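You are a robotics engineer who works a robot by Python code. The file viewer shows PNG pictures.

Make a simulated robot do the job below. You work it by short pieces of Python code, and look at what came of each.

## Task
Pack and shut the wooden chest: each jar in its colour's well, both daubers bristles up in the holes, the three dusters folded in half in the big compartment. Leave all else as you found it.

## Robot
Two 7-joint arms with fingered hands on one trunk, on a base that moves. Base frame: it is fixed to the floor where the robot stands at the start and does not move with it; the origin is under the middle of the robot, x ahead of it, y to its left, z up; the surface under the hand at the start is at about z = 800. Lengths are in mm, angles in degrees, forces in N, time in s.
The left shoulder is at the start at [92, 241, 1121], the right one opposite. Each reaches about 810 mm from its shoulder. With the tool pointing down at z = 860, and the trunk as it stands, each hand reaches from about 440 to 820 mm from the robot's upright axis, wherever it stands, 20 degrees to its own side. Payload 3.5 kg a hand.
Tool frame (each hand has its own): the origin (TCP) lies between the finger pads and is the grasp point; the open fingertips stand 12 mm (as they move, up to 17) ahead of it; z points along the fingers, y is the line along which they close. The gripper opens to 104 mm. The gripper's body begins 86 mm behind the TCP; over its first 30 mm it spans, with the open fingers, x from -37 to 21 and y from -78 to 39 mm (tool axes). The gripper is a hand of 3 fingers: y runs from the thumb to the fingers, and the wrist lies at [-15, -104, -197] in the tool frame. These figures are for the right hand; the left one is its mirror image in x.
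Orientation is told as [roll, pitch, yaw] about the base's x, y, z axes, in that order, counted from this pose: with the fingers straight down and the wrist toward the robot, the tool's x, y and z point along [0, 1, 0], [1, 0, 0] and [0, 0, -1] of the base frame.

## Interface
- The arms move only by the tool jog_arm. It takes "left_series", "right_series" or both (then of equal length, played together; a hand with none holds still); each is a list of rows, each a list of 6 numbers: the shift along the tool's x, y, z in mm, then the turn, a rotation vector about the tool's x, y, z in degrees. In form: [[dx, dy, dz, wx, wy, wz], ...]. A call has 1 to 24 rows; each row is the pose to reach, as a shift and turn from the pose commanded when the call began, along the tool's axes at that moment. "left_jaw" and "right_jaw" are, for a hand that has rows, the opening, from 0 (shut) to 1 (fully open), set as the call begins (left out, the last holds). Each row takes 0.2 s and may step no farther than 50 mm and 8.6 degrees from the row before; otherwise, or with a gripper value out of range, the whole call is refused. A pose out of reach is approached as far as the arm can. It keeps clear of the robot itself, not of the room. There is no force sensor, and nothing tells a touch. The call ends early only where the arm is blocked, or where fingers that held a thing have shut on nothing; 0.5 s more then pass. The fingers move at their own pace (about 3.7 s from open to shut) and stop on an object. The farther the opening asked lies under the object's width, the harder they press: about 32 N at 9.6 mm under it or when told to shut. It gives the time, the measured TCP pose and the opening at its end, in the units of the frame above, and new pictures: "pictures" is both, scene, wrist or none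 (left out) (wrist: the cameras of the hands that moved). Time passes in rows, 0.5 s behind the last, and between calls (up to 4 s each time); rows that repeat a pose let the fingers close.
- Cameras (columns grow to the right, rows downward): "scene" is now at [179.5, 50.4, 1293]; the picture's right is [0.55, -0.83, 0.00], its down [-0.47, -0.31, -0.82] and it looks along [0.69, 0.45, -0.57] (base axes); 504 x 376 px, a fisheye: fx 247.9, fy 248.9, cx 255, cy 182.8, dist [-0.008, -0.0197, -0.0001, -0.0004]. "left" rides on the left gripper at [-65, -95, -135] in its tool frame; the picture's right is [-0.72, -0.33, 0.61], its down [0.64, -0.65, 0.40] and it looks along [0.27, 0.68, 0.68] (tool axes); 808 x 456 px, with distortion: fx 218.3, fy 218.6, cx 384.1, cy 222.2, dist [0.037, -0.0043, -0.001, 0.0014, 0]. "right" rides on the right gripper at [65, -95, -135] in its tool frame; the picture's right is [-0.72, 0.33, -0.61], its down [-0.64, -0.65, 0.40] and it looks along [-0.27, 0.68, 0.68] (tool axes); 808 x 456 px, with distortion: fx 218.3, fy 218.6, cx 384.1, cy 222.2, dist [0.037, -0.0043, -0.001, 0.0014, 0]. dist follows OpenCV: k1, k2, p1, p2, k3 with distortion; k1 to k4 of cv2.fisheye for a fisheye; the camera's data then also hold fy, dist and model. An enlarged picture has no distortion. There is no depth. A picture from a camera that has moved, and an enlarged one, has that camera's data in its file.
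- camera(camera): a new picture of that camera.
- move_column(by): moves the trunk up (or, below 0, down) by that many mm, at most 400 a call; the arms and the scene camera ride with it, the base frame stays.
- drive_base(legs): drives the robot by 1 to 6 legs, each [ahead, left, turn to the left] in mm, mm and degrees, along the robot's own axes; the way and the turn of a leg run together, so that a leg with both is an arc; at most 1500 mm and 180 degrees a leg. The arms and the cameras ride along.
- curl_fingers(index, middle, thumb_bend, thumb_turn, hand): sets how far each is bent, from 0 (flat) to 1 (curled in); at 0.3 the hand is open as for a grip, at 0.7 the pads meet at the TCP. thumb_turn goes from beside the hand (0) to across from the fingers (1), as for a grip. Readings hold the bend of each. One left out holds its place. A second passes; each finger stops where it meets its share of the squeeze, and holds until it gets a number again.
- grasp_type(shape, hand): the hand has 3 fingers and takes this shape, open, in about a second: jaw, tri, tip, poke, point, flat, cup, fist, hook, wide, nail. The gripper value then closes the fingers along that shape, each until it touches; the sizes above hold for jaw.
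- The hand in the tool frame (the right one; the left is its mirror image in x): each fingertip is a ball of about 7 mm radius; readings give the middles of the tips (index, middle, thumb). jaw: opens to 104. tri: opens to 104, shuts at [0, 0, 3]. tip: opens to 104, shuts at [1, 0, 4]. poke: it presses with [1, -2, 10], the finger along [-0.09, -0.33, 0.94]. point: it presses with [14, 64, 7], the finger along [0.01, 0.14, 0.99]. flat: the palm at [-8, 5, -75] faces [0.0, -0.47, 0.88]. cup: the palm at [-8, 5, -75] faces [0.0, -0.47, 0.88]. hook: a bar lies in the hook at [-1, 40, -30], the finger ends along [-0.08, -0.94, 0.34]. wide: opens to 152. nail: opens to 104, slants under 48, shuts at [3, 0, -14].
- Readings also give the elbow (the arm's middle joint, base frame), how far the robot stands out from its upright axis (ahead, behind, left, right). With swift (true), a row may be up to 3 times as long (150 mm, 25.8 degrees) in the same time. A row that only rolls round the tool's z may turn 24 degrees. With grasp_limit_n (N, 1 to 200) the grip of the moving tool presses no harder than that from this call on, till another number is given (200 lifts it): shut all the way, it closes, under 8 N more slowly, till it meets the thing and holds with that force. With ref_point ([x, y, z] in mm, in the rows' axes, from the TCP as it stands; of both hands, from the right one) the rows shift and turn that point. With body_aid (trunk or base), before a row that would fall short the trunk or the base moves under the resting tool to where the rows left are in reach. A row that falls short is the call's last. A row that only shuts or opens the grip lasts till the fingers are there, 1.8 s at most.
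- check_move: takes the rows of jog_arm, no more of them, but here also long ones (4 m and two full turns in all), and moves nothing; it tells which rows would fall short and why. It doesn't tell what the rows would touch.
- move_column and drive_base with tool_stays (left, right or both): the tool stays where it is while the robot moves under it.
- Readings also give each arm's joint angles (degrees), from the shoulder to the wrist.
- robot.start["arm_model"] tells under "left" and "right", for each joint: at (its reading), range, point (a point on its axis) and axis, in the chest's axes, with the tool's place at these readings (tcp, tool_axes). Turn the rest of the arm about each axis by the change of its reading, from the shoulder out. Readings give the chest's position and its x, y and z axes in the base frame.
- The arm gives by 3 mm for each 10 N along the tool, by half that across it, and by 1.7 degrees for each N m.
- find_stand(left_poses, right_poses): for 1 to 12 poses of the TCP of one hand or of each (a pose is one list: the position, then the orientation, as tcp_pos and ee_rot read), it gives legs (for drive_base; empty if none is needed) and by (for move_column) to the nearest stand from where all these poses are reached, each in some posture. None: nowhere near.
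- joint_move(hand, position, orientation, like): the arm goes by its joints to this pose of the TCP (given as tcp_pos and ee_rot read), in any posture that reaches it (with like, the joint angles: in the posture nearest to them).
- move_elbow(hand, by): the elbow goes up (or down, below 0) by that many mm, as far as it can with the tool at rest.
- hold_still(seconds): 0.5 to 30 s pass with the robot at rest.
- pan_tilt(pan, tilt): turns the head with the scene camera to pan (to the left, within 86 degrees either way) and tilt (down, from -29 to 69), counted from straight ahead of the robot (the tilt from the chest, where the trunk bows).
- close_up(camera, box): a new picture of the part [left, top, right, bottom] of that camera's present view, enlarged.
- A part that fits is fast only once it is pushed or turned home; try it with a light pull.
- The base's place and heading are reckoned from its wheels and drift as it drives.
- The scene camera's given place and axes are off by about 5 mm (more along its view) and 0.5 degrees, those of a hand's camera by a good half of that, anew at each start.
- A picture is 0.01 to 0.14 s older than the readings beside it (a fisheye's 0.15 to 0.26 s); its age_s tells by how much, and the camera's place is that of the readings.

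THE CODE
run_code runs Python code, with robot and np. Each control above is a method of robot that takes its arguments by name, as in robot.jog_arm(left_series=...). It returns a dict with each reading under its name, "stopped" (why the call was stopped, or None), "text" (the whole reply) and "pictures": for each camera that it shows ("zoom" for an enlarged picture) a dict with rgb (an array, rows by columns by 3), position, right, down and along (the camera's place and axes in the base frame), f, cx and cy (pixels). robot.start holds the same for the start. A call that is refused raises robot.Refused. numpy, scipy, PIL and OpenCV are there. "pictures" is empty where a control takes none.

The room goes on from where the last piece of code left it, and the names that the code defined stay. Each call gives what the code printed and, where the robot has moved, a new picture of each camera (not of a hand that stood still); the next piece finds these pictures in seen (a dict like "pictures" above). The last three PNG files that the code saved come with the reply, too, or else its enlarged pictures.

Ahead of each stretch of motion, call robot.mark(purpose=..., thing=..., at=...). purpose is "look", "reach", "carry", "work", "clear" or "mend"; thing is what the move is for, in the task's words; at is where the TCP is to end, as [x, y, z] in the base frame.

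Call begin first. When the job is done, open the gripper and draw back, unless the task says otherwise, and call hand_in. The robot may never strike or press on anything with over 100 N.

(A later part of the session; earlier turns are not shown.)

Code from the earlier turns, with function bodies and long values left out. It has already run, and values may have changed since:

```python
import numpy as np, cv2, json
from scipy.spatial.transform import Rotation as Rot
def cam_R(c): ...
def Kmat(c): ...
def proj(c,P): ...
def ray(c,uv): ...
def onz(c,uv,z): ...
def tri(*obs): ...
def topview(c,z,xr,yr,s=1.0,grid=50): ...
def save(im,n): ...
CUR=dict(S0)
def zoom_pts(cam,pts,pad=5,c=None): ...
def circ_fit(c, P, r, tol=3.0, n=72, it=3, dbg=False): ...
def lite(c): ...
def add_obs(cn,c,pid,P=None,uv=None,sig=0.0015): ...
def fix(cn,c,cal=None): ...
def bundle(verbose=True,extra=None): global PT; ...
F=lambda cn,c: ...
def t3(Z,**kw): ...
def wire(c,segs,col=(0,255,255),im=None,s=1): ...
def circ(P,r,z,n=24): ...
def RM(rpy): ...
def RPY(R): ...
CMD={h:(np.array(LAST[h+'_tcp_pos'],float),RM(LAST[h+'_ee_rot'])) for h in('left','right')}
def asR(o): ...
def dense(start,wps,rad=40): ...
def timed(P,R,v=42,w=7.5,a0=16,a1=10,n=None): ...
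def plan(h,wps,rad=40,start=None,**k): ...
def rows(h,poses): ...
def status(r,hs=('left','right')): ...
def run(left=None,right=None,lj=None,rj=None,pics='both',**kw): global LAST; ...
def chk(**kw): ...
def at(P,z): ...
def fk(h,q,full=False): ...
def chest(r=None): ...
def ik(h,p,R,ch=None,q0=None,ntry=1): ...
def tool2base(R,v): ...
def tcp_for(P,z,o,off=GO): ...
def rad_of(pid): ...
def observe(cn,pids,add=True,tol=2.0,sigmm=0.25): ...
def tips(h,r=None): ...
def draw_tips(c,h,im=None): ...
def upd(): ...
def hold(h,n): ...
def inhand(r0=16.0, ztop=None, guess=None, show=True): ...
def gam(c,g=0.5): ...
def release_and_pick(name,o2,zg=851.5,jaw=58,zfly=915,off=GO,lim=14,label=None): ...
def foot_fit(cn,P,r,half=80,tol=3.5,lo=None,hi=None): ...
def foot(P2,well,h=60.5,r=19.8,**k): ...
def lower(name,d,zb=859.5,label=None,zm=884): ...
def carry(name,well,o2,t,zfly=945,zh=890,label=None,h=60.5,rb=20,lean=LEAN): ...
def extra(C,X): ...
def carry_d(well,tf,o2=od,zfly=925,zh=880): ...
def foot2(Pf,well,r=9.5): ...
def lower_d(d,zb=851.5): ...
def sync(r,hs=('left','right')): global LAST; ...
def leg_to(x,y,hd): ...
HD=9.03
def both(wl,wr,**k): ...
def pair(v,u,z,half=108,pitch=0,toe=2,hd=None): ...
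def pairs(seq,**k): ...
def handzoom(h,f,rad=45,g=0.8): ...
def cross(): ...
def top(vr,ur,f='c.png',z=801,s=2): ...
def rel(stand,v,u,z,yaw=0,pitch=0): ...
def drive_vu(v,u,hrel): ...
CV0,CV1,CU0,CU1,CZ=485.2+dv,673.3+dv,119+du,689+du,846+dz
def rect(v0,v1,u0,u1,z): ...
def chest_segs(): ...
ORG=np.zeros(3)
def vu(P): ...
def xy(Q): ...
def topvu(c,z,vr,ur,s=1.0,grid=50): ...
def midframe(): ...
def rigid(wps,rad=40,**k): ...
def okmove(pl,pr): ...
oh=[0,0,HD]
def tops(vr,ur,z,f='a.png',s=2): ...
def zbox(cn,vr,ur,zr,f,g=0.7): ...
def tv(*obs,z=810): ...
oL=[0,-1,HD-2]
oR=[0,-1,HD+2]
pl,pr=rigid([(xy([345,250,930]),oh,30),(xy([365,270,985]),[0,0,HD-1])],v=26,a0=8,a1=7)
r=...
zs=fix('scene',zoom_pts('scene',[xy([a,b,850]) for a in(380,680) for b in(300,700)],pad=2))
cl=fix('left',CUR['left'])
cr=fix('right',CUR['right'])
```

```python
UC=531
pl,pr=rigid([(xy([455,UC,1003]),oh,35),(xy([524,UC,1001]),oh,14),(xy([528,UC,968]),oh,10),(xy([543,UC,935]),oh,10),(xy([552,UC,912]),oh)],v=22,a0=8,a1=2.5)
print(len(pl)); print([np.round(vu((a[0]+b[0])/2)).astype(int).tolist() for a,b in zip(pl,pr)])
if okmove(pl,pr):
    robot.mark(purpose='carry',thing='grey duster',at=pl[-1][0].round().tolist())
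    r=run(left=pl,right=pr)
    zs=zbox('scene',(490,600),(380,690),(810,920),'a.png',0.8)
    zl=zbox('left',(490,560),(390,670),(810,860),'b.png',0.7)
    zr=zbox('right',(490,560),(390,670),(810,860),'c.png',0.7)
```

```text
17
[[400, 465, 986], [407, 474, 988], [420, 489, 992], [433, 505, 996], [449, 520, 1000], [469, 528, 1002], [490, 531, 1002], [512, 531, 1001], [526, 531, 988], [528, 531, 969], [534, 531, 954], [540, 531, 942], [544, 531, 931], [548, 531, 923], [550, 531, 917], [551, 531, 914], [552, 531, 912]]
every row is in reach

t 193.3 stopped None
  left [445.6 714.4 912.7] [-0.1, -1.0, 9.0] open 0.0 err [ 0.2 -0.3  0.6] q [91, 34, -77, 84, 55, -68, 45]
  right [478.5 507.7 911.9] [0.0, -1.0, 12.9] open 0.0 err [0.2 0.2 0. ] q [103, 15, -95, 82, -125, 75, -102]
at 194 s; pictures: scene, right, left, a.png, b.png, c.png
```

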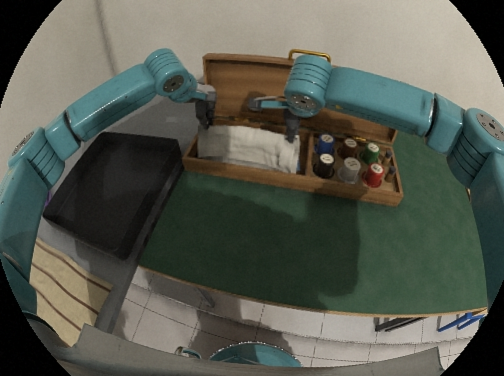

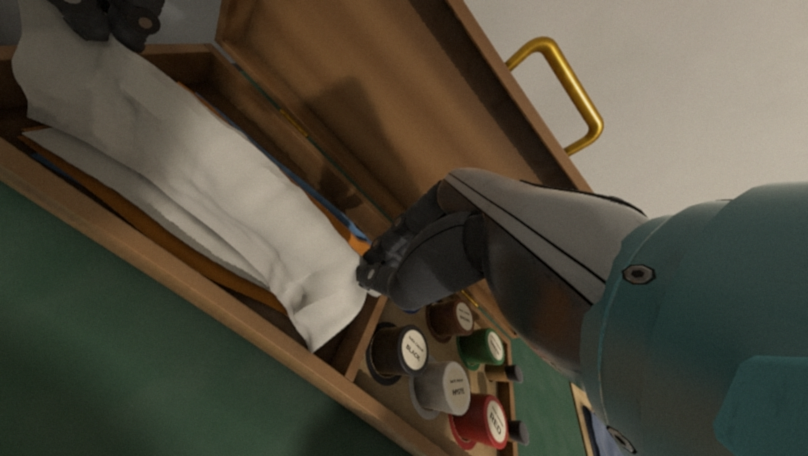

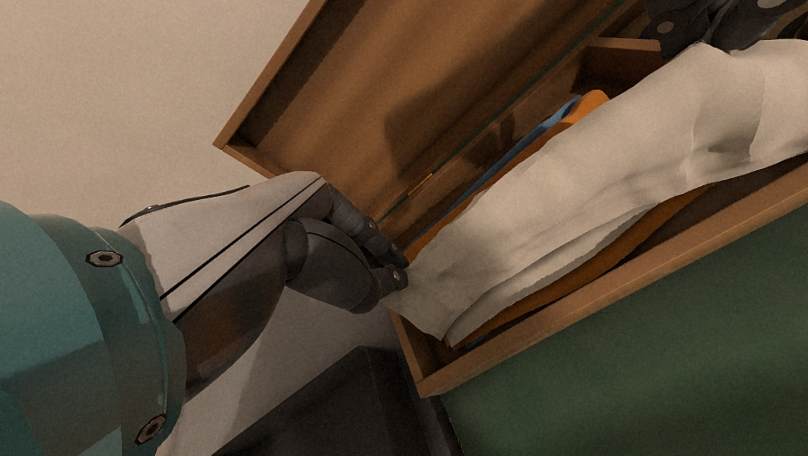

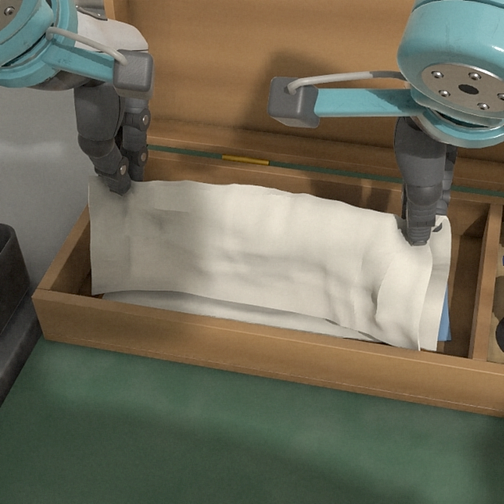

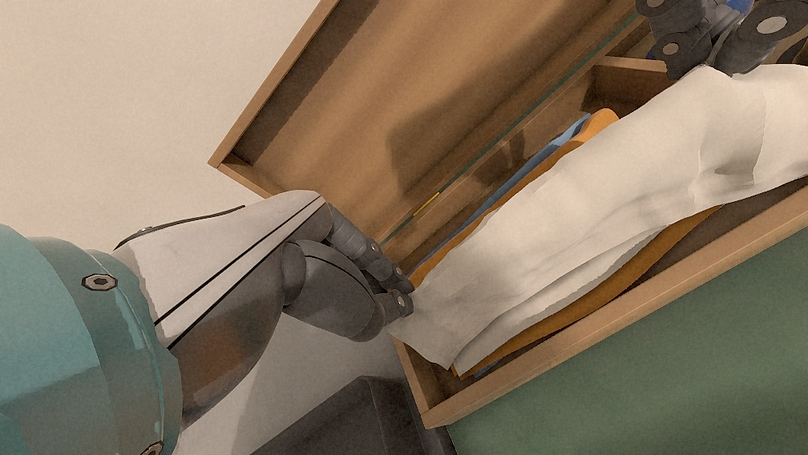

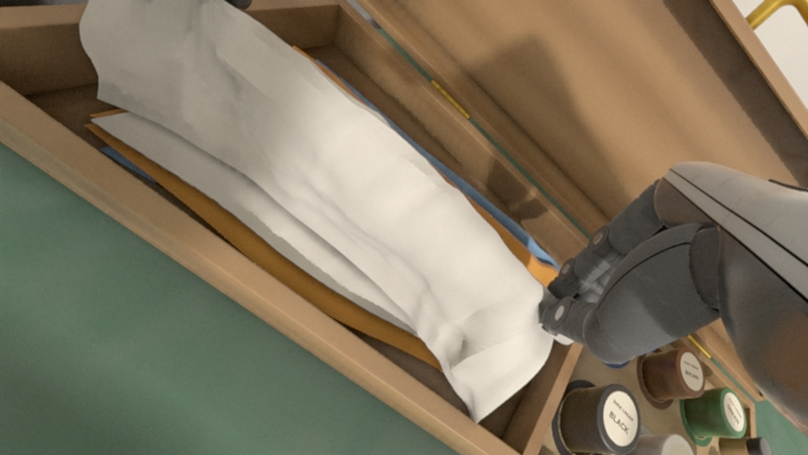

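```python
pl,pr=rigid([(xy([558,UC,900]),oh,8),(xy([587,UC,877]),oh,18),(xy([608,UC,842]),oh)],v=18,a0=6,a1=4)
robot.mark(purpose='carry',thing='grey duster',at=pl[-1][0].round().tolist())
r=run(left=pl,right=pr)
top((470,700),(340,720),z=822); tops((470,700),(340,720),822)
```

```text
t 195.8 stopped None
  left [501.1 723.1 842.1] [-0.1, -1.0, 8.7] open 0.0 err [ 0.4 -0.3  0. ] q [86, 23, -77, 60, 54, -56, 34]
  right [533.1 516.8 841.9] [0.0, -1.0, 12.9] open 0.0 err [-0.5  0.5  0. ] q [96, 8, -98, 61, -127, 62, -111]
at 196 s; pictures: scene, right, left, c.png, a.png
```

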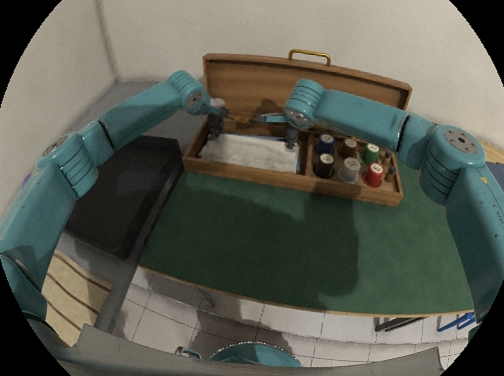

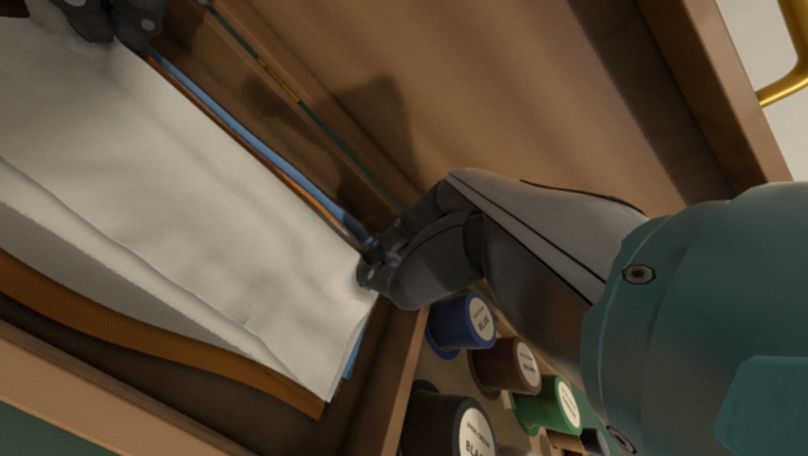

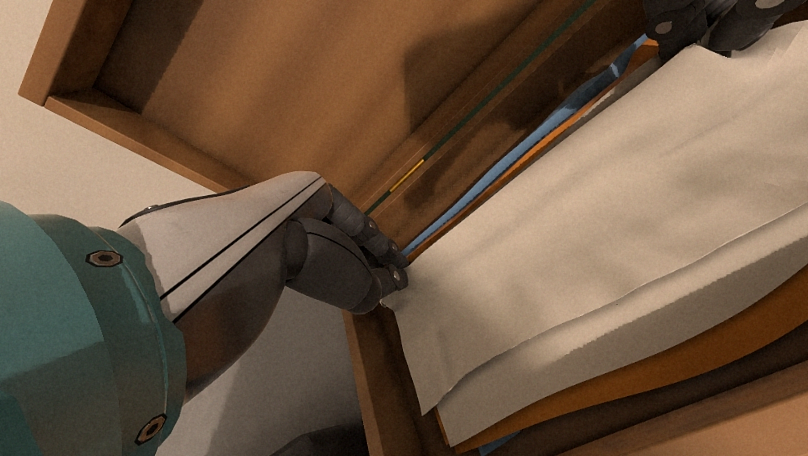

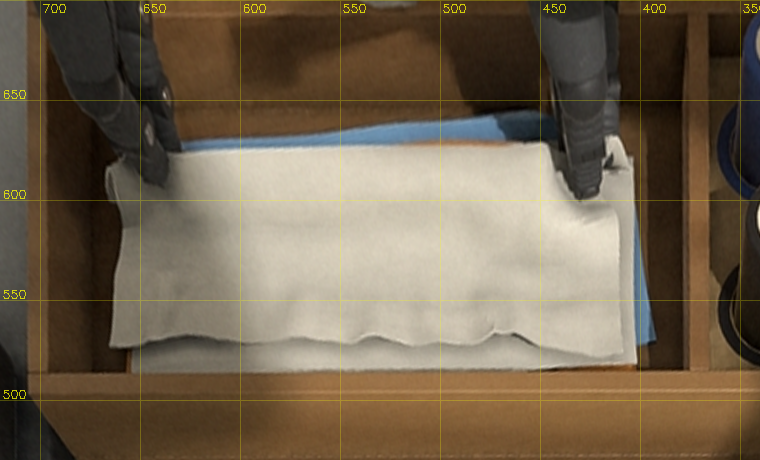

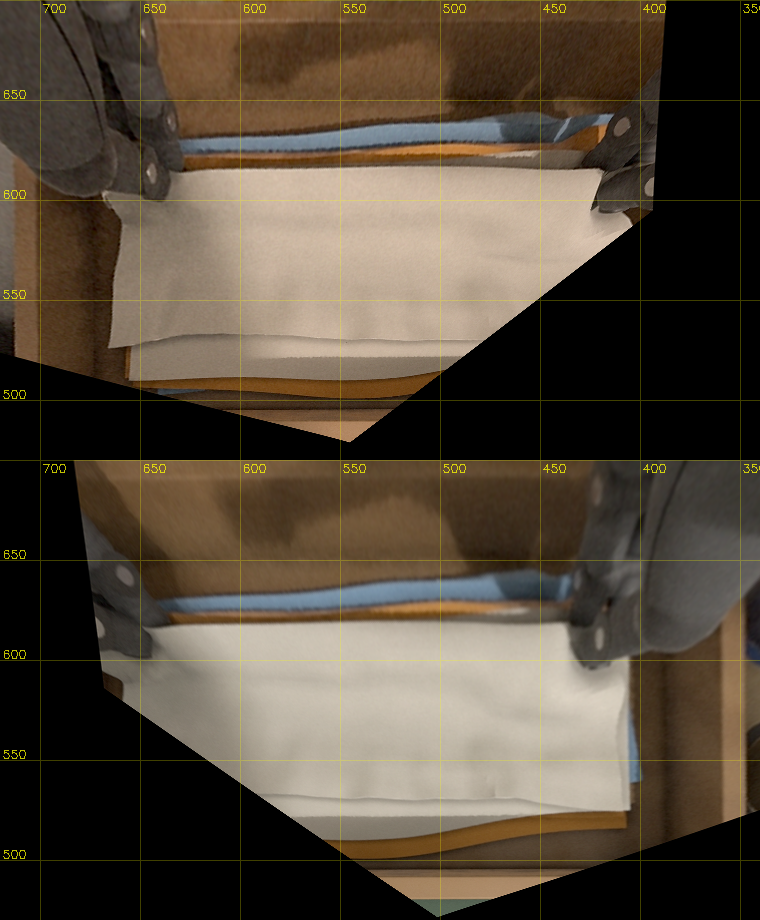

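```python
m=vu(midframe()[0])
pl,pr=rigid([(xy([m[0],m[1],885]),oh,20),(xy([560,m[1],935]),oh)],v=22,a0=5,a1=10)
pl=hold('left',5)+pl; pr=hold('right',5)+pr
robot.mark(purpose='clear',thing='grey duster',at=pl[-1][0].round().tolist())
r=run(left=pl,right=pr,lj=28,rj=28)
top((470,700),(340,720),z=822); tops((470,700),(340,720),822)
zr=zbox('right',(690,740),(345,470),(1025,1075),'b.png',0.9)
```

```text
t 199.7 stopped None
  left [453.  715.8 934.9] [-0.1, -1.0, 8.8] open 28.3 err [-0.3 -0.1 -0.2] q [93, 33, -75, 82, 57, -70, 42]
  right [486.4 508.9 934.8] [0.0, -1.1, 12.9] open 28.9 err [ 0.2  0.2 -0.1] q [106, 15, -94, 80, -122, 75, -105]
at 200 s; pictures: scene, right, left, c.png, a.png, b.png
```

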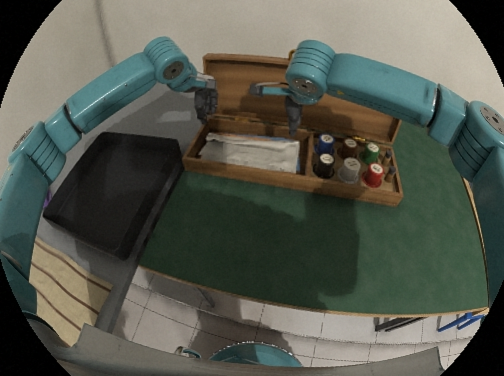

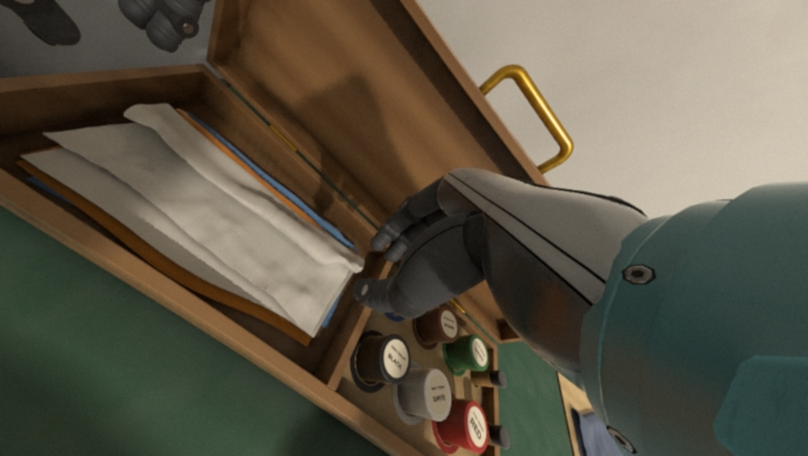

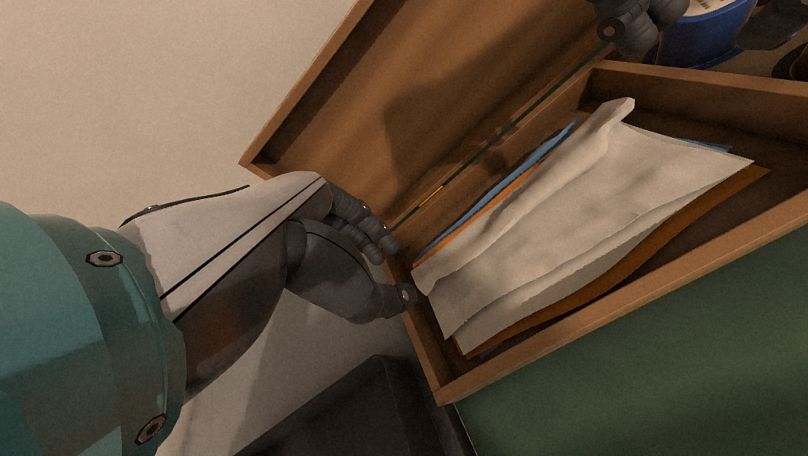

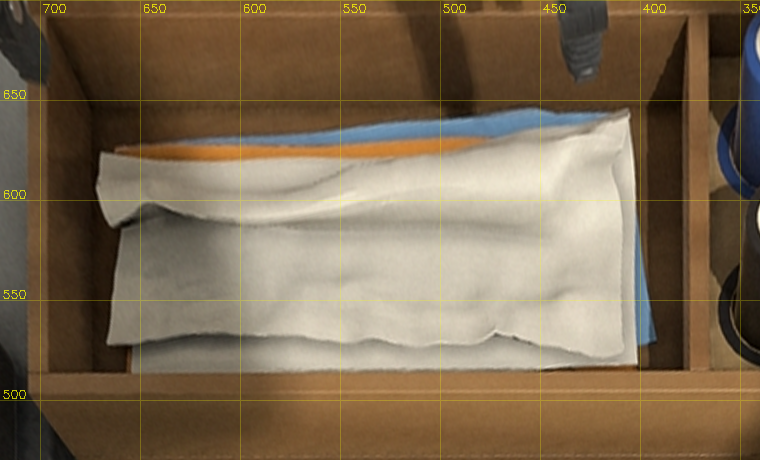

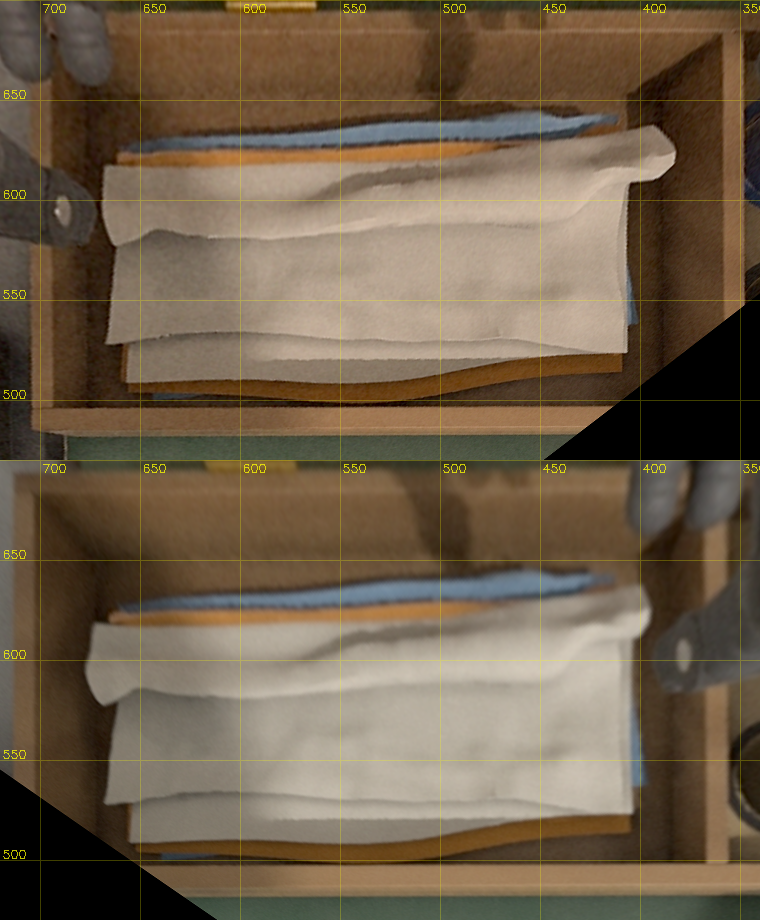

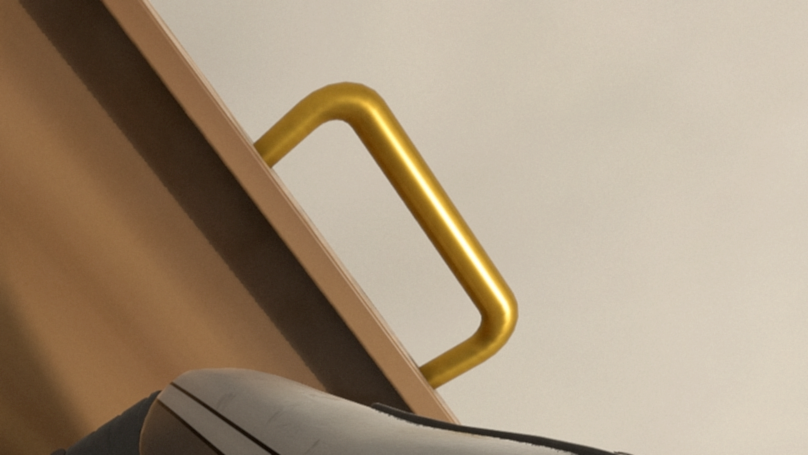

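```python
cs=fix('scene',CUR['scene']); cl=fix('left',CUR['left']); cr=fix('right',CUR['right'])
print('lip left',tv((cl,(577,662)),(cr,(578,669)),(cs,(586,664)),z=822))
print('fold left',tv((cl,(617,668)),(cr,(618,673)),(cs,(623,670)),z=822))
print('lip right',tv((cl,(637,393)),(cr,(636,401)),(cs,(645,406)),z=822))
print('top FL',tv((cl,(528,667)),(cr,(528,667)),(cs,(528,666)),z=822))
print('top FR',tv((cl,(524,407)),(cr,(524,407)),(cs,(521,408)),z=822))
za=zbox('right',(520,640),(390,480),(812,850),'a.png',0.8)
zb=zbox('left',(520,640),(600,680),(812,850),'b.png',0.8)
zc=zbox('scene',(520,650),(390,680),(812,850),'c.png',0.9)
```

```text
lip left (array([570. , 656.2, 837.5]), [0.1, 0.8, 0.8])
fold left (array([610.1, 663.7, 833.4]), [0.2, 0.5, 0.3])
lip right (array([624.1, 406.3, 839.4]), [0.7, 0.7, 0.2])
top FL (array([527.9, 666.5, 822.3]), [0.4, 0.2, 0.6])
top FR (array([523.9, 407. , 820.5]), [0.9, 0.6, 1.5])
at 200 s; pictures: a.png, b.png, c.png
```

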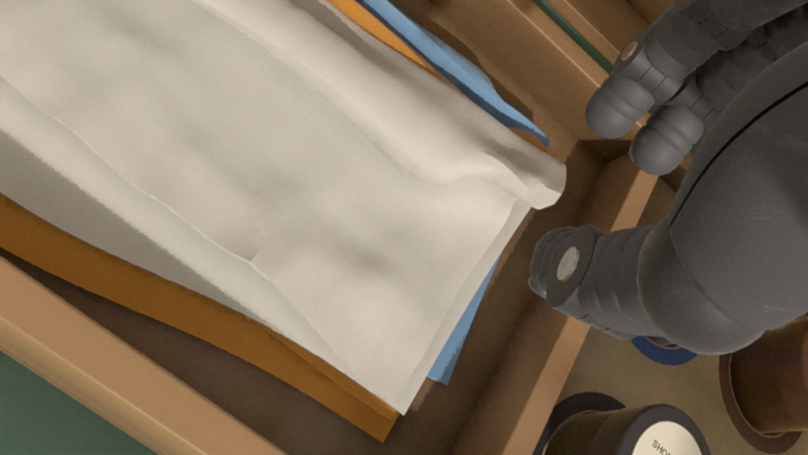

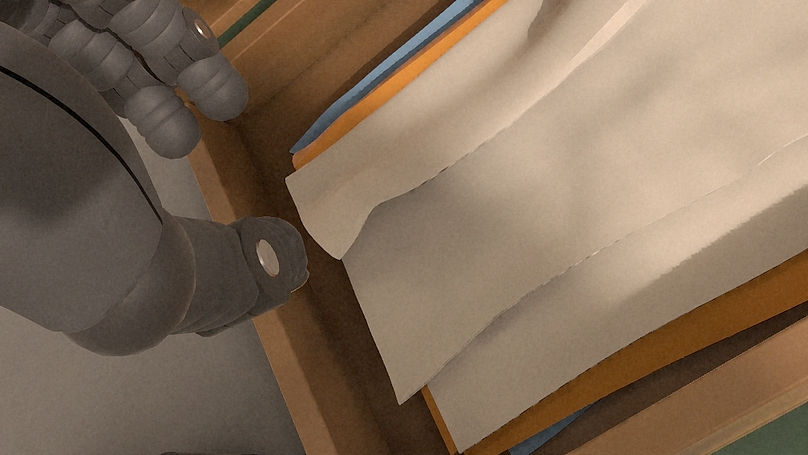

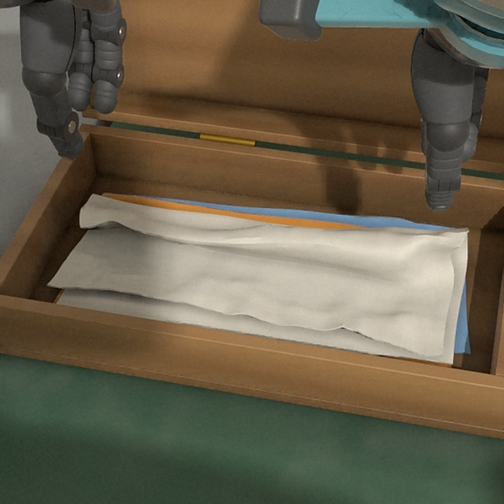

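```python
oL=[0,-20,HD-18]; oR=[0,-20,HD+18]
prof=[(570,880,20),(573,845,7),(604,846.5,12),(628,853,8),(639,860,6),(625,905,10)]
wl=[(xy([v,626,z]),oL,rr) for v,z,rr in prof]; wr=[(xy([v,488,z]),oR,rr) for v,z,rr in prof]
# first stretch: turn and come down in front of the roll; second: the stroke
pl,pr=both(wl[:2],wr[:2],v=28,a0=12,a1=5)
sl=plan('left',wl[2:],start=pl[-1],v=13,a0=6,a1=8); sr=plan('right',wr[2:],start=pr[-1],v=13,a0=6,a1=8,n=len(sl))
print(len(pl),len(sl))
if okmove(pl+sl,pr+sr):
    robot.mark(purpose='mend',thing='grey duster',at=sl[-1][0].round().tolist())
    r=run(left=pl+sl,right=pr+sr)
    top((470,700),(340,720),z=822); tops((470,700),(340,720),822)
```

```text
9 11
every row is in reach

t 204.2 stopped None
  left [518.9 716.  905.5] [-0.1, -20.0, -9.1] open 28.3 err [-0.1 -0.3  0.5] q [88, 33, -79, 72, 61, -34, 21]
  right [540.4 579.7 905.4] [0.0, -19.9, 26.9] open 28.9 err [-0.3 -0.3  0.4] q [100, 8, -101, 69, -143, 51, -103]
at 204 s; pictures: scene, right, left, c.png, a.png
```

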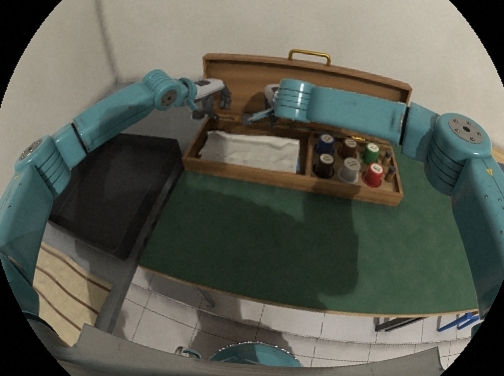

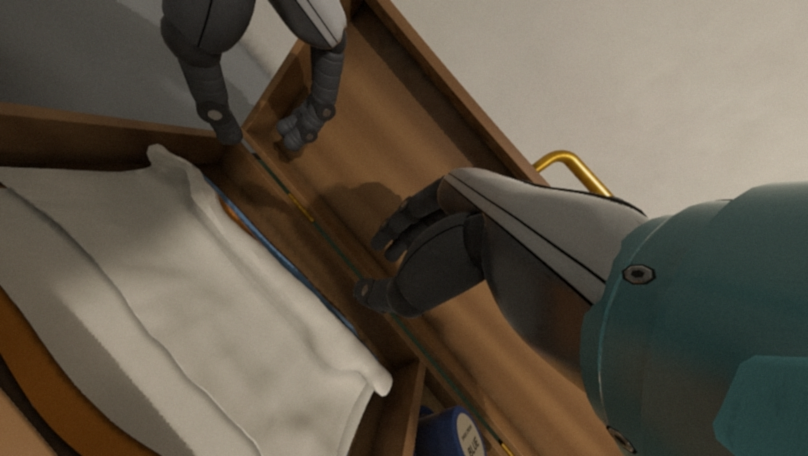

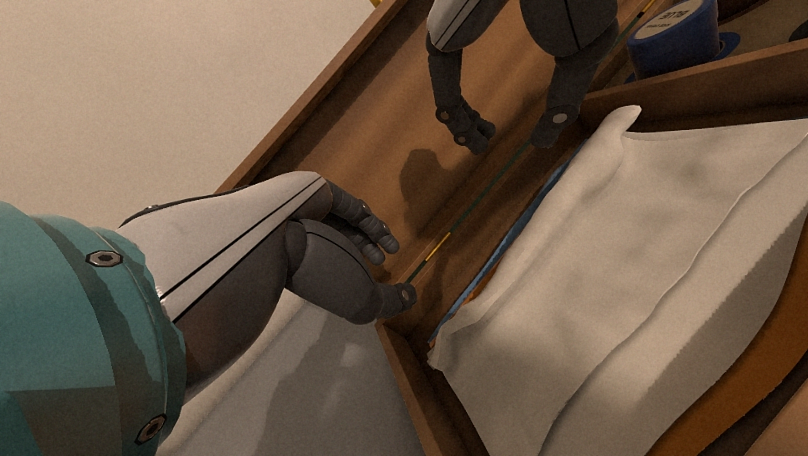

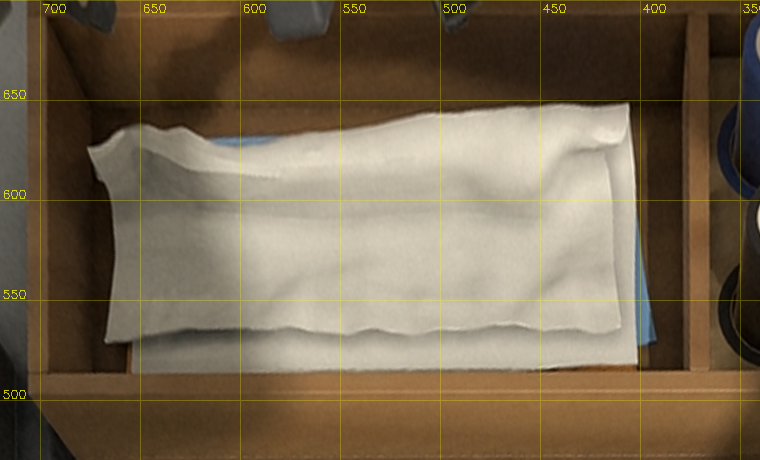

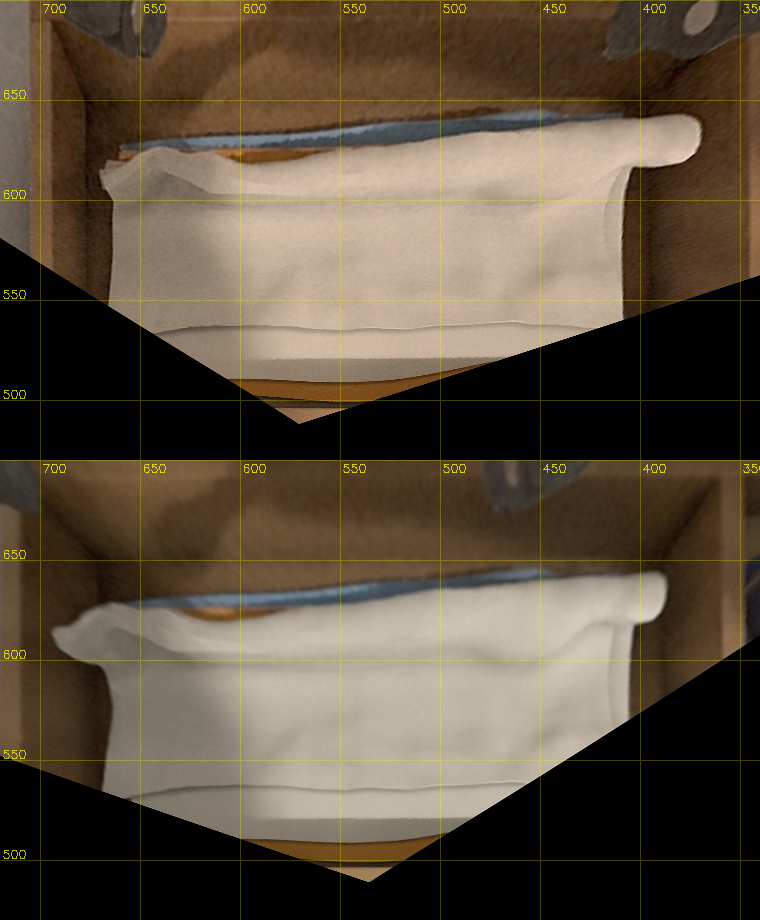

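```python
cs=fix('scene',CUR['scene']); cl=fix('left',CUR['left']); cr=fix('right',CUR['right'])
print('lip left',tv((cl,(612,669)),(cr,(612,694)),(cs,(626,676)),z=822))
print('lip right',tv((cl,(630,370)),(cr,(632,387)),(cs,(642,406)),z=822))
zs=zbox('scene',(690,740),(335,480),(1015,1080),'a.png',0.9)
zh=zbox('scene',(640,700),(190,300),(830,870),'b.png',0.9)
print(lite(zs)); print(lite(zr))
```

```text
lip left (array([584.7, 655.8, 858. ]), [0.5, 0.4, 0.8])
lip right (array([607.3, 406.3, 850. ]), [0.8, 0.2, 0.6])
{'position': array([  28.4,  419.4, 1277.5]), 'right': array([ 0.4, -0.9, -0. ]), 'down': array([-0.7, -0.3, -0.6]), 'along': array([ 0.6,  0.2, -0.8]), 'f': 1612.9, 'cx': -167.0, 'cy': 1173.8, 'age_s': 0.19}
{'position': array([ 377.9,  550. , 1066.4]), 'right': array([ 0.5, -0.6,  0.6]), 'down': array([-0.5, -0.8, -0.4]), 'along': array([ 0.7, -0.1, -0.7]), 'f': 631.9, 'cx': -13.6, 'cy': 524.9, 'age_s': 0.033}
at 204 s; pictures: a.png, b.png
```

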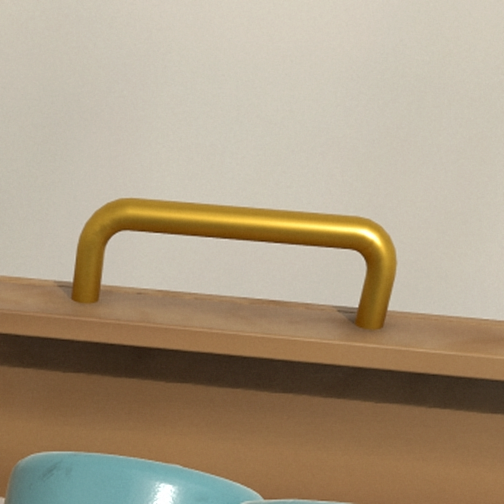

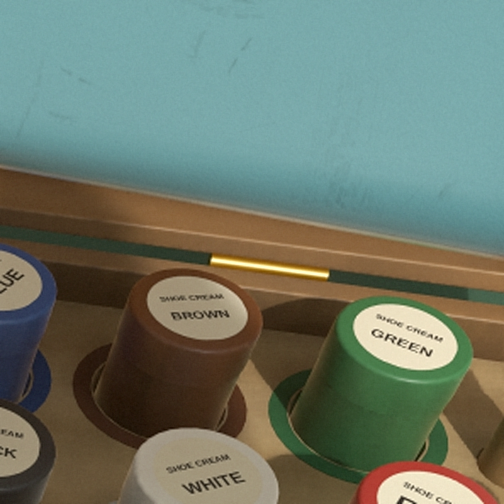

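```python
def plane_line(obs):
    # each obs: cam, two pixels on a line -> intersection of the planes, in table coords
    N=[];D=[]
    for c,a,b in obs:
        d=ray(c,[a,b]); n=np.cross(d[0],d[1]); n/=np.linalg.norm(n); N.append(vu(n+ORG)); D.append(N[-1]@vu(c['position']))
    N=np.array(N); D=np.array(D)
    return lambda u:np.linalg.lstsq(N[:,[0,2]],D-N[:,1]*u,rcond=None)[0]
bar=plane_line([(zs,(140,216),(350,233)),(zr,(375,128),(487,290))])
print('bar',bar(380),bar(409),bar(440))
def on_v(c,uv,v):
    d=vu(ray(c,uv)[0]+ORG); p=vu(c['position']); return p+d*(v-p[0])/d[0]
vb=bar(409)[0]
print('posts',on_v(zs,(86,297),vb-2.5),on_v(zs,(370,322),vb-2.5),'dia',np.linalg.norm(on_v(zs,(74,280),vb)-on_v(zs,(101,282),vb)))
def on_z(c,uv,z): return vu(onz(c,uv,z)[0])
print('hinge',on_z(zh,(211,261),844.5),on_z(zh,(329,274),844.5))
X,e=tri((cl,(425,261)),(cr,(313,221))); print('left hinge end',vu(X),e)
X,e=tri((cl,(450,232)),(cr,(313,221))); print('left hinge end',vu(X),e)
X,e=tri((cl,(425,261)),(cr,(290,194))); print('left hinge end',vu(X),e)
BAR=np.array([vb,409,bar(409)[1]]); 
save(wire(zs,[(xy([BAR[0],360,BAR[2]]),xy([BAR[0],458,BAR[2]]))]),'a.png')
```

```text
bar [ 714.6 1062.1] [ 714.8 1061.9] [ 715.  1061.7]
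posts [ 712.3  457.4 1034.9] [ 712.3  357.7 1035.4] dia 9.679407370474687
hinge [676.5 252.1 844.5] [678.4 211.4 844.5]
left hinge end [814.4 603.8 737.8] [1.5, 1.5]
left hinge end [672.  563.3 848.8] [0.5, 0.5]
left hinge end [677.4 604.6 844.7] [0.6, 0.6]
at 204 s; pictures: a.png
```

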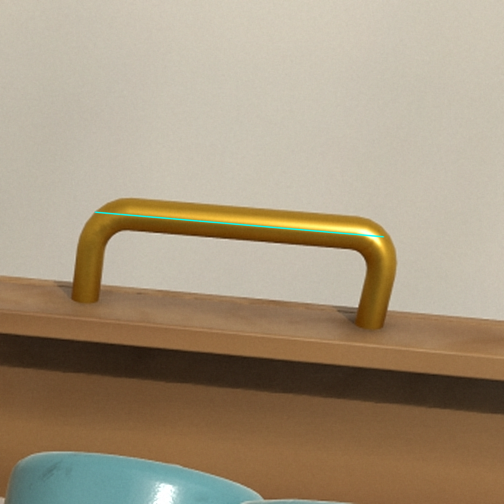

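```python
HING=np.array([675.5,845.5]); UB=407.5
RB=np.hypot(BAR[0]-HING[0],BAR[2]-HING[1]); A0=np.degrees(np.arctan2(BAR[2]-HING[1],HING[0]-BAR[0])); print(RB,A0)
BT=np.array([-1.5,-0.5,-2.8])   # bar in the tool frame
def lidpose(a,back=0,dr=0):
    pit=np.interp(a,[5,A0],[-55,-26]); R=RM([0,pit,HD])
    B=xy([HING[0]-(RB+dr)*np.cos(np.radians(a)),UB,HING[1]+(RB+dr)*np.sin(np.radians(a))])
    return B-R@(BT+[0,0,back]),R
for a in(A0,80,60,40,20,5):
    p,R=lidpose(a); q,e,m_,j,el=ik('right',p,R); print(round(a),vu(p),q.round(),round(e,1),round(m_),j,vu(el))
oL=[0,-25,HD-5]
d1=plan('left',[(xy([572,646,885]),oL,20),(xy([564,650,849]),oL)],v=26,a0=12,a1=5)
d2=plan('left',[(xy([610,650,848]),oL,10),(xy([633,650,843]),oL,4),(xy([628,650,900]),oL)],start=d1[-1],v=13,a0=6,a1=8)
pl=d1+d2
pre=lidpose(A0,back=42)
pr=plan('right',[(xy([598,450,985]),[0,-24,HD+8],50),(xy([618,412,1102]),pre[1],40),(pre[0],pre[1])],v=30,a0=12,a1=5,n=len(pl))
print(len(pl),vu(pre[0]))
if okmove(pl,pr):
    robot.mark(purpose='mend',thing='grey duster',at=pl[-1][0].round().tolist())
    r=run(left=pl,right=pr,lj=4,rj=25)
    top((470,700),(340,720),z=822)
    zr2=zbox('right',(690,740),(345,470),(1025,1100),'b.png',0.9)
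    save(draw_tips(zr2,'right',wire(zr2,[(xy([BAR[0],360,BAR[2]]),xy([BAR[0],458,BAR[2]]))])),'b.png')
```

```text
219.97952466301498 100.28576953767454
100 [ 716.5  409.  1059.6] [ 114.    4. -102.   48. -130.   55. -111.] 0.0 27 1 [ 335.8  198.9 1181. ]
80 [ 639.2  409.  1060. ] [ 126.   13. -116.   83. -137.   65.  -82.] 0.0 27 4 [ 323.5  150.3 1234.3]
60 [ 567.6  409.  1034.1] [ 129.   13. -122.  104. -146.   79.  -63.] 0.0 18 4 [ 318.1  146.5 1246.7]
40 [509.3 409.  985.2] [ 129.    4. -132.  116. -150.   93.  -43.] 0.0 14 4 [ 315.4  192.8 1246.9]
20 [471.3 409.  919.3] [ 121.   -8. -141.  116. -153.  107.  -28.] 0.0 6 2 [ 318.2  253.3 1197.3]
5 [458.9 409.  863.5] [ 107.  -12. -147.  108. -159.  115.  -25.] 0.0 0 2 [ 321.2  271.2 1128.1]
20 [ 698.   409.  1097.4]
every row is in reach

t 208.5 stopped None
  left [517.9 739.9 900.1] [0.1, -24.8, 3.9] open 2.9 err [-0.3 -0.6  0.1] q [82, 35, -76, 78, 32, -40, 49]
  right [ 624.9  514.  1097.1] [0.0, -25.8, 9.1] open 26.6 err [-0.3  0.5 -0.3] q [115, 7, -94, 54, -133, 62, -114]
at 208 s; pictures: scene, right, left, c.png, b.png
```

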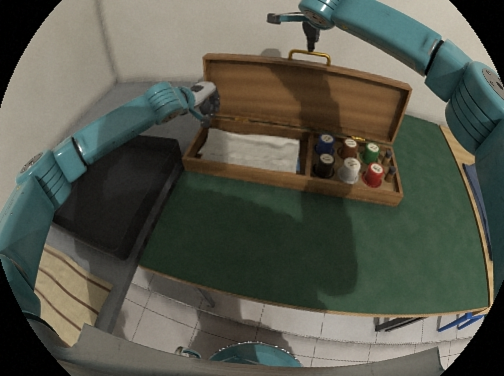

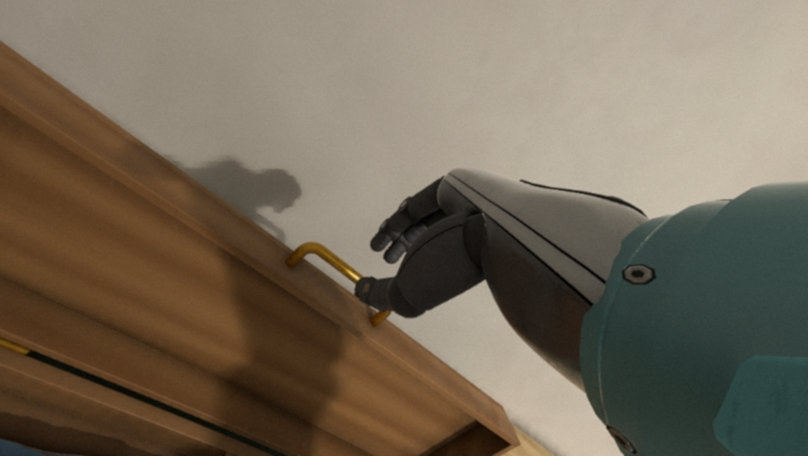

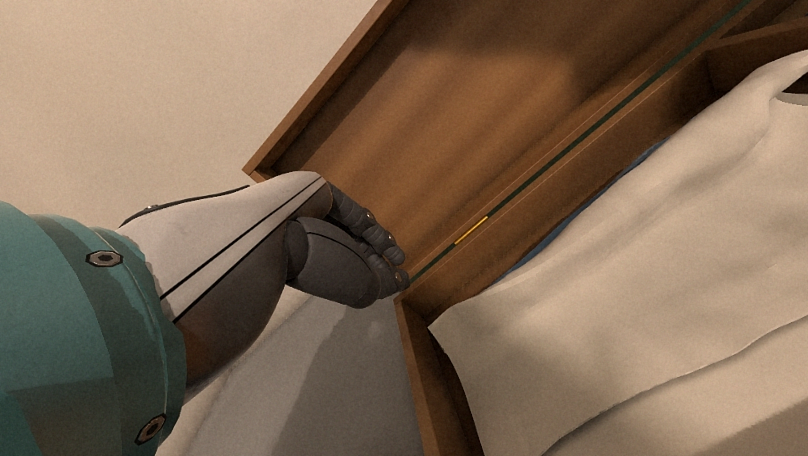

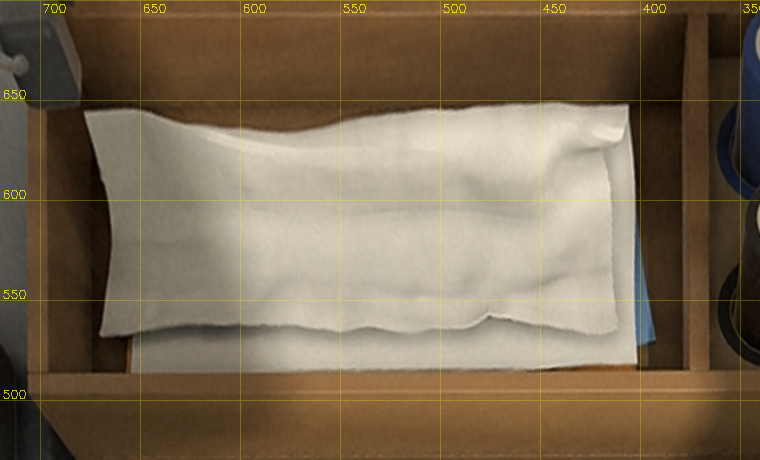

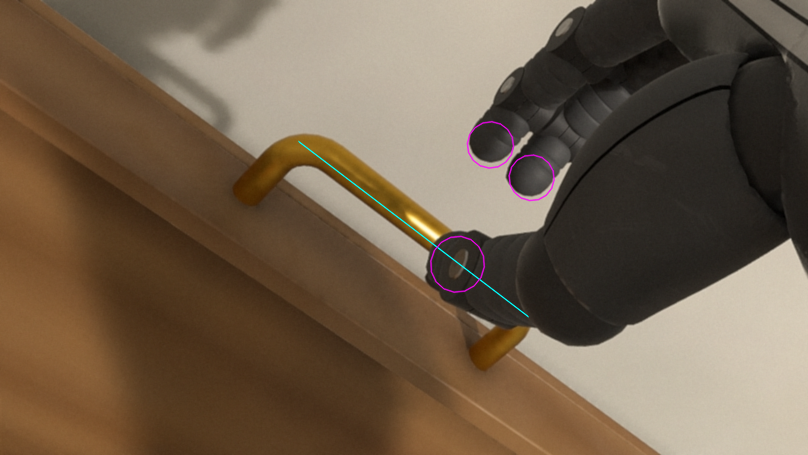

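```python
bar=plane_line([(zs,(140,216),(350,233)),(zr,(375,128),(487,290)),(zr2,(332,158),(425,228))]); print(bar(380),bar(409),bar(440))
bar2=plane_line([(zr,(375,128),(487,290)),(zr2,(332,158),(425,228))]); print(bar2(409))
BAR=np.array([bar2(409)[0],409,bar2(409)[1]])
cl=fix('left',CUR['left']); 
print('hinge',[vu(onz(cl,p,845.5)[0]) for p in[(456,244),(488,217)]], 'tip',tv((cl,vu(onz(cl,(428,327),822)[0])[:2]),(fix('scene',CUR['scene']),(644,678)),z=822))
RB=np.hypot(BAR[0]-HING[0],BAR[2]-HING[1]); A0=np.degrees(np.arctan2(BAR[2]-HING[1],HING[0]-BAR[0])); print(RB,A0)
PE=-42
def lidpose(a,back=0,dr=0):
    pit=np.interp(a,[5,A0],[PE,-26]); R=RM([0,pit,HD])
    B=xy([HING[0]-(RB+dr)*np.cos(np.radians(a)),UB,HING[1]+(RB+dr)*np.sin(np.radians(a))])
    return B-R@(BT+[0,0,back]),R
for PE in(-55,-48,-42):
    seq=[lidpose(a) for a in np.linspace(A0,3,20)]
    print(PE,robot.check_move(right_series=rows('right',seq))['text'].split('right fingertips')[0])
    q,e,m_,j,el=ik('right',*seq[-1]); print(q.round(),round(m_),j)
```

```text
[ 719.1 1061.6] [ 718.9 1061.4] [ 718.7 1061.3]
[ 719.1 1061.9]
hinge [array([673.2, 602.8, 845.5]), array([673.4, 563. , 845.5])] tip (array([606.7, 659.8, 852.9]), [0.0, 0.0])
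220.7109403832389 101.39511764769158
-55 every row is in reach

[ 106.  -12. -147.  107. -161.  115.  -26.] 0 5
-48 every row is in reach

[ 110.  -10. -144.  111. -157.  108.  -27.] 3 2
-42 every row is in reach

[ 112.   -6. -141.  113. -155.  103.  -30.] 6 2
at 208 s; pictures: scene
```

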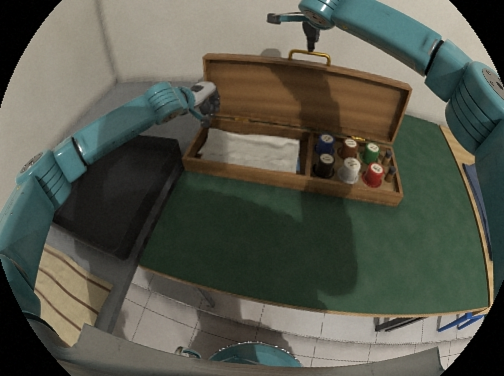

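```python
PE=-46; HING=np.array([675.0,845.5])
RB=np.hypot(BAR[0]-HING[0],BAR[2]-HING[1]); A0=np.degrees(np.arctan2(BAR[2]-HING[1],HING[0]-BAR[0]))
pl=plan('left',[(xy([560,650,940]),[0,-22,HD-12],50),(xy([370,650,990]),[0,-12,HD-35])],v=36,a0=14,a1=10)
pr=plan('right',[lidpose(A0,back=28)+(8,),lidpose(A0)],v=8,a0=3,a1=1.5,n=len(pl))
if okmove(pl,pr):
    robot.mark(purpose='reach',thing='lid handle',at=pr[-1][0].round().tolist())
    r=run(left=pl,right=pr,lj=60,pics=None)
    if not r['stopped']:
        r=run(right=hold('right',1),rj=3,grasp_limit_n=12)
        print(r['right_fingertips'])
        CUR['left']=robot.camera(camera='left')['pictures']['left']
        z=zbox('right',(690,740),(365,450),(1030,1085),'b.png',0.7); save(draw_tips(gam(z,0.7),'right'),'b.png')
        zbox('left',(680,750),(340,480),(1020,1110),'a.png',0.8)
```

```text
every row is in reach

t 211.1 stopped None
  left [264.  699.9 989.9] [0.0, -12.3, -26.0] open 59.3 err [ 0.6 -0.1 -0.1] q [94, 73, -73, 128, 83, -51, 15]
  right [ 648.2  516.8 1058.9] [0.0, -25.9, 9.0] open 26.6 err [ 0.5 -0.3 -0.7] q [111, 4, -95, 45, -134, 56, -115]
t 212.4 stopped None
  right [ 647.2  517.2 1059.3] [0.0, -25.9, 9.0] open 2.1 err [-0.5  0.1 -0.3] q [111, 4, -95, 45, -134, 56, -115]
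[[5.7, 8.6, 4.4], [-10.8, 8.0, 4.2], [0.2, -11.8, 4.6]]
at 212 s; pictures: scene, right, left, b.png, a.png
```

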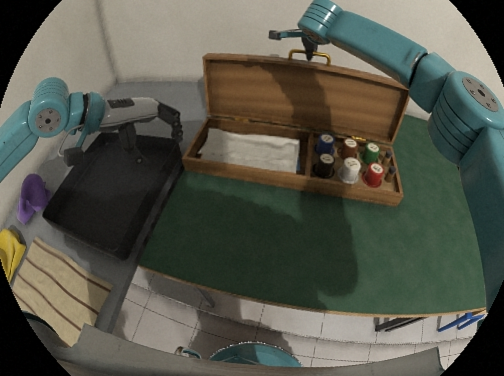

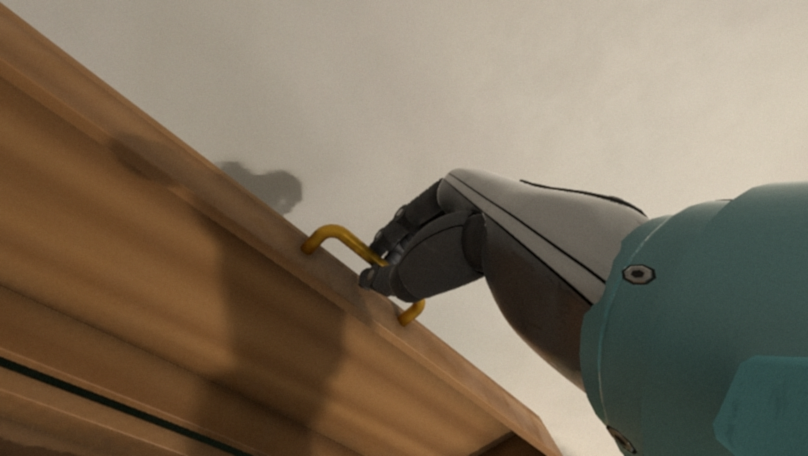

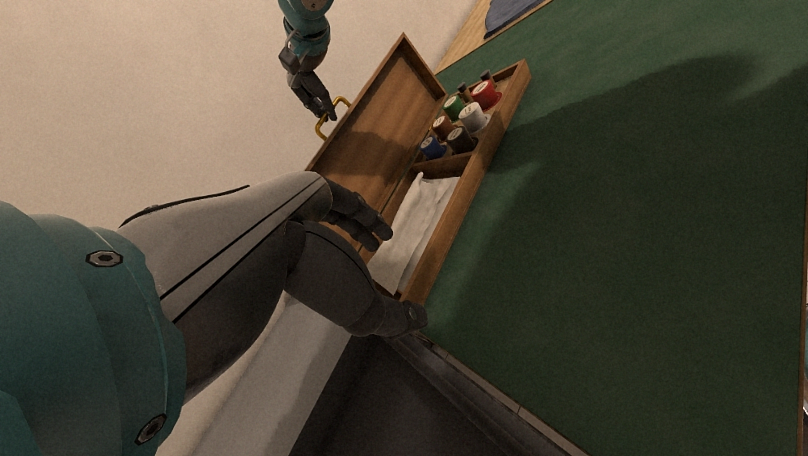

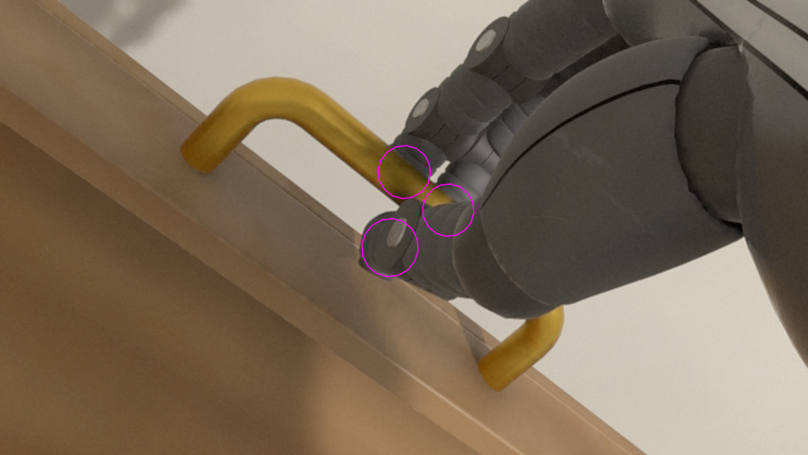

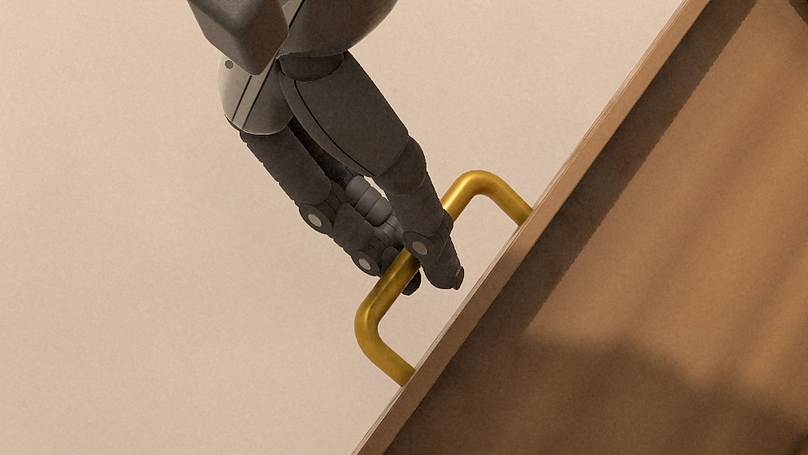

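```python
def arc(a0,a1,v=22,a_0=5,a_1=5):
    al=np.linspace(a0,a1,200); P=np.array([lidpose(a)[0] for a in al]); R=Rot.from_matrix(np.array([lidpose(a)[1] for a in al]))
    return timed(P,R,v=v,a0=a_0,a1=a_1)
pr=arc(A0,52); print(len(pr))
robot.mark(purpose='work',thing='lid of the wooden chest',at=pr[-1][0].round().tolist())
r=run(right=pr); print(r['right_fingertips'])
CUR['left']=robot.camera(camera='left')['pictures']['left']
P=vu(CMD['right'][0])
z=zbox('left',(P[0]-40,P[0]+40),(340,480),(P[2]-40,P[2]+50),'a.png',0.8)
z=fix('scene',zoom_pts('scene',[xy([a,b,c_]) for a in(480,680) for b in(110,700) for c_ in(800,1000)],pad=2)); save(wire(z,rect(CV0-3.5,CV1-3.5,CU0+3.5,CU1+3.5,CZ)),'b.png')
```

```text
13
t 215.5 stopped None
  right [ 471.   488.5 1016.1] [0.0, -36.1, 9.0] open 3.6 err [ 0.8 -0.4 -1.4] q [114, 19, -105, 109, -155, 91, -75]
[[5.7, 8.6, 4.4], [-10.8, 8.0, 4.2], [-0.1, -9.7, 3.1]]
at 215 s; pictures: scene, right, a.png, b.png
```

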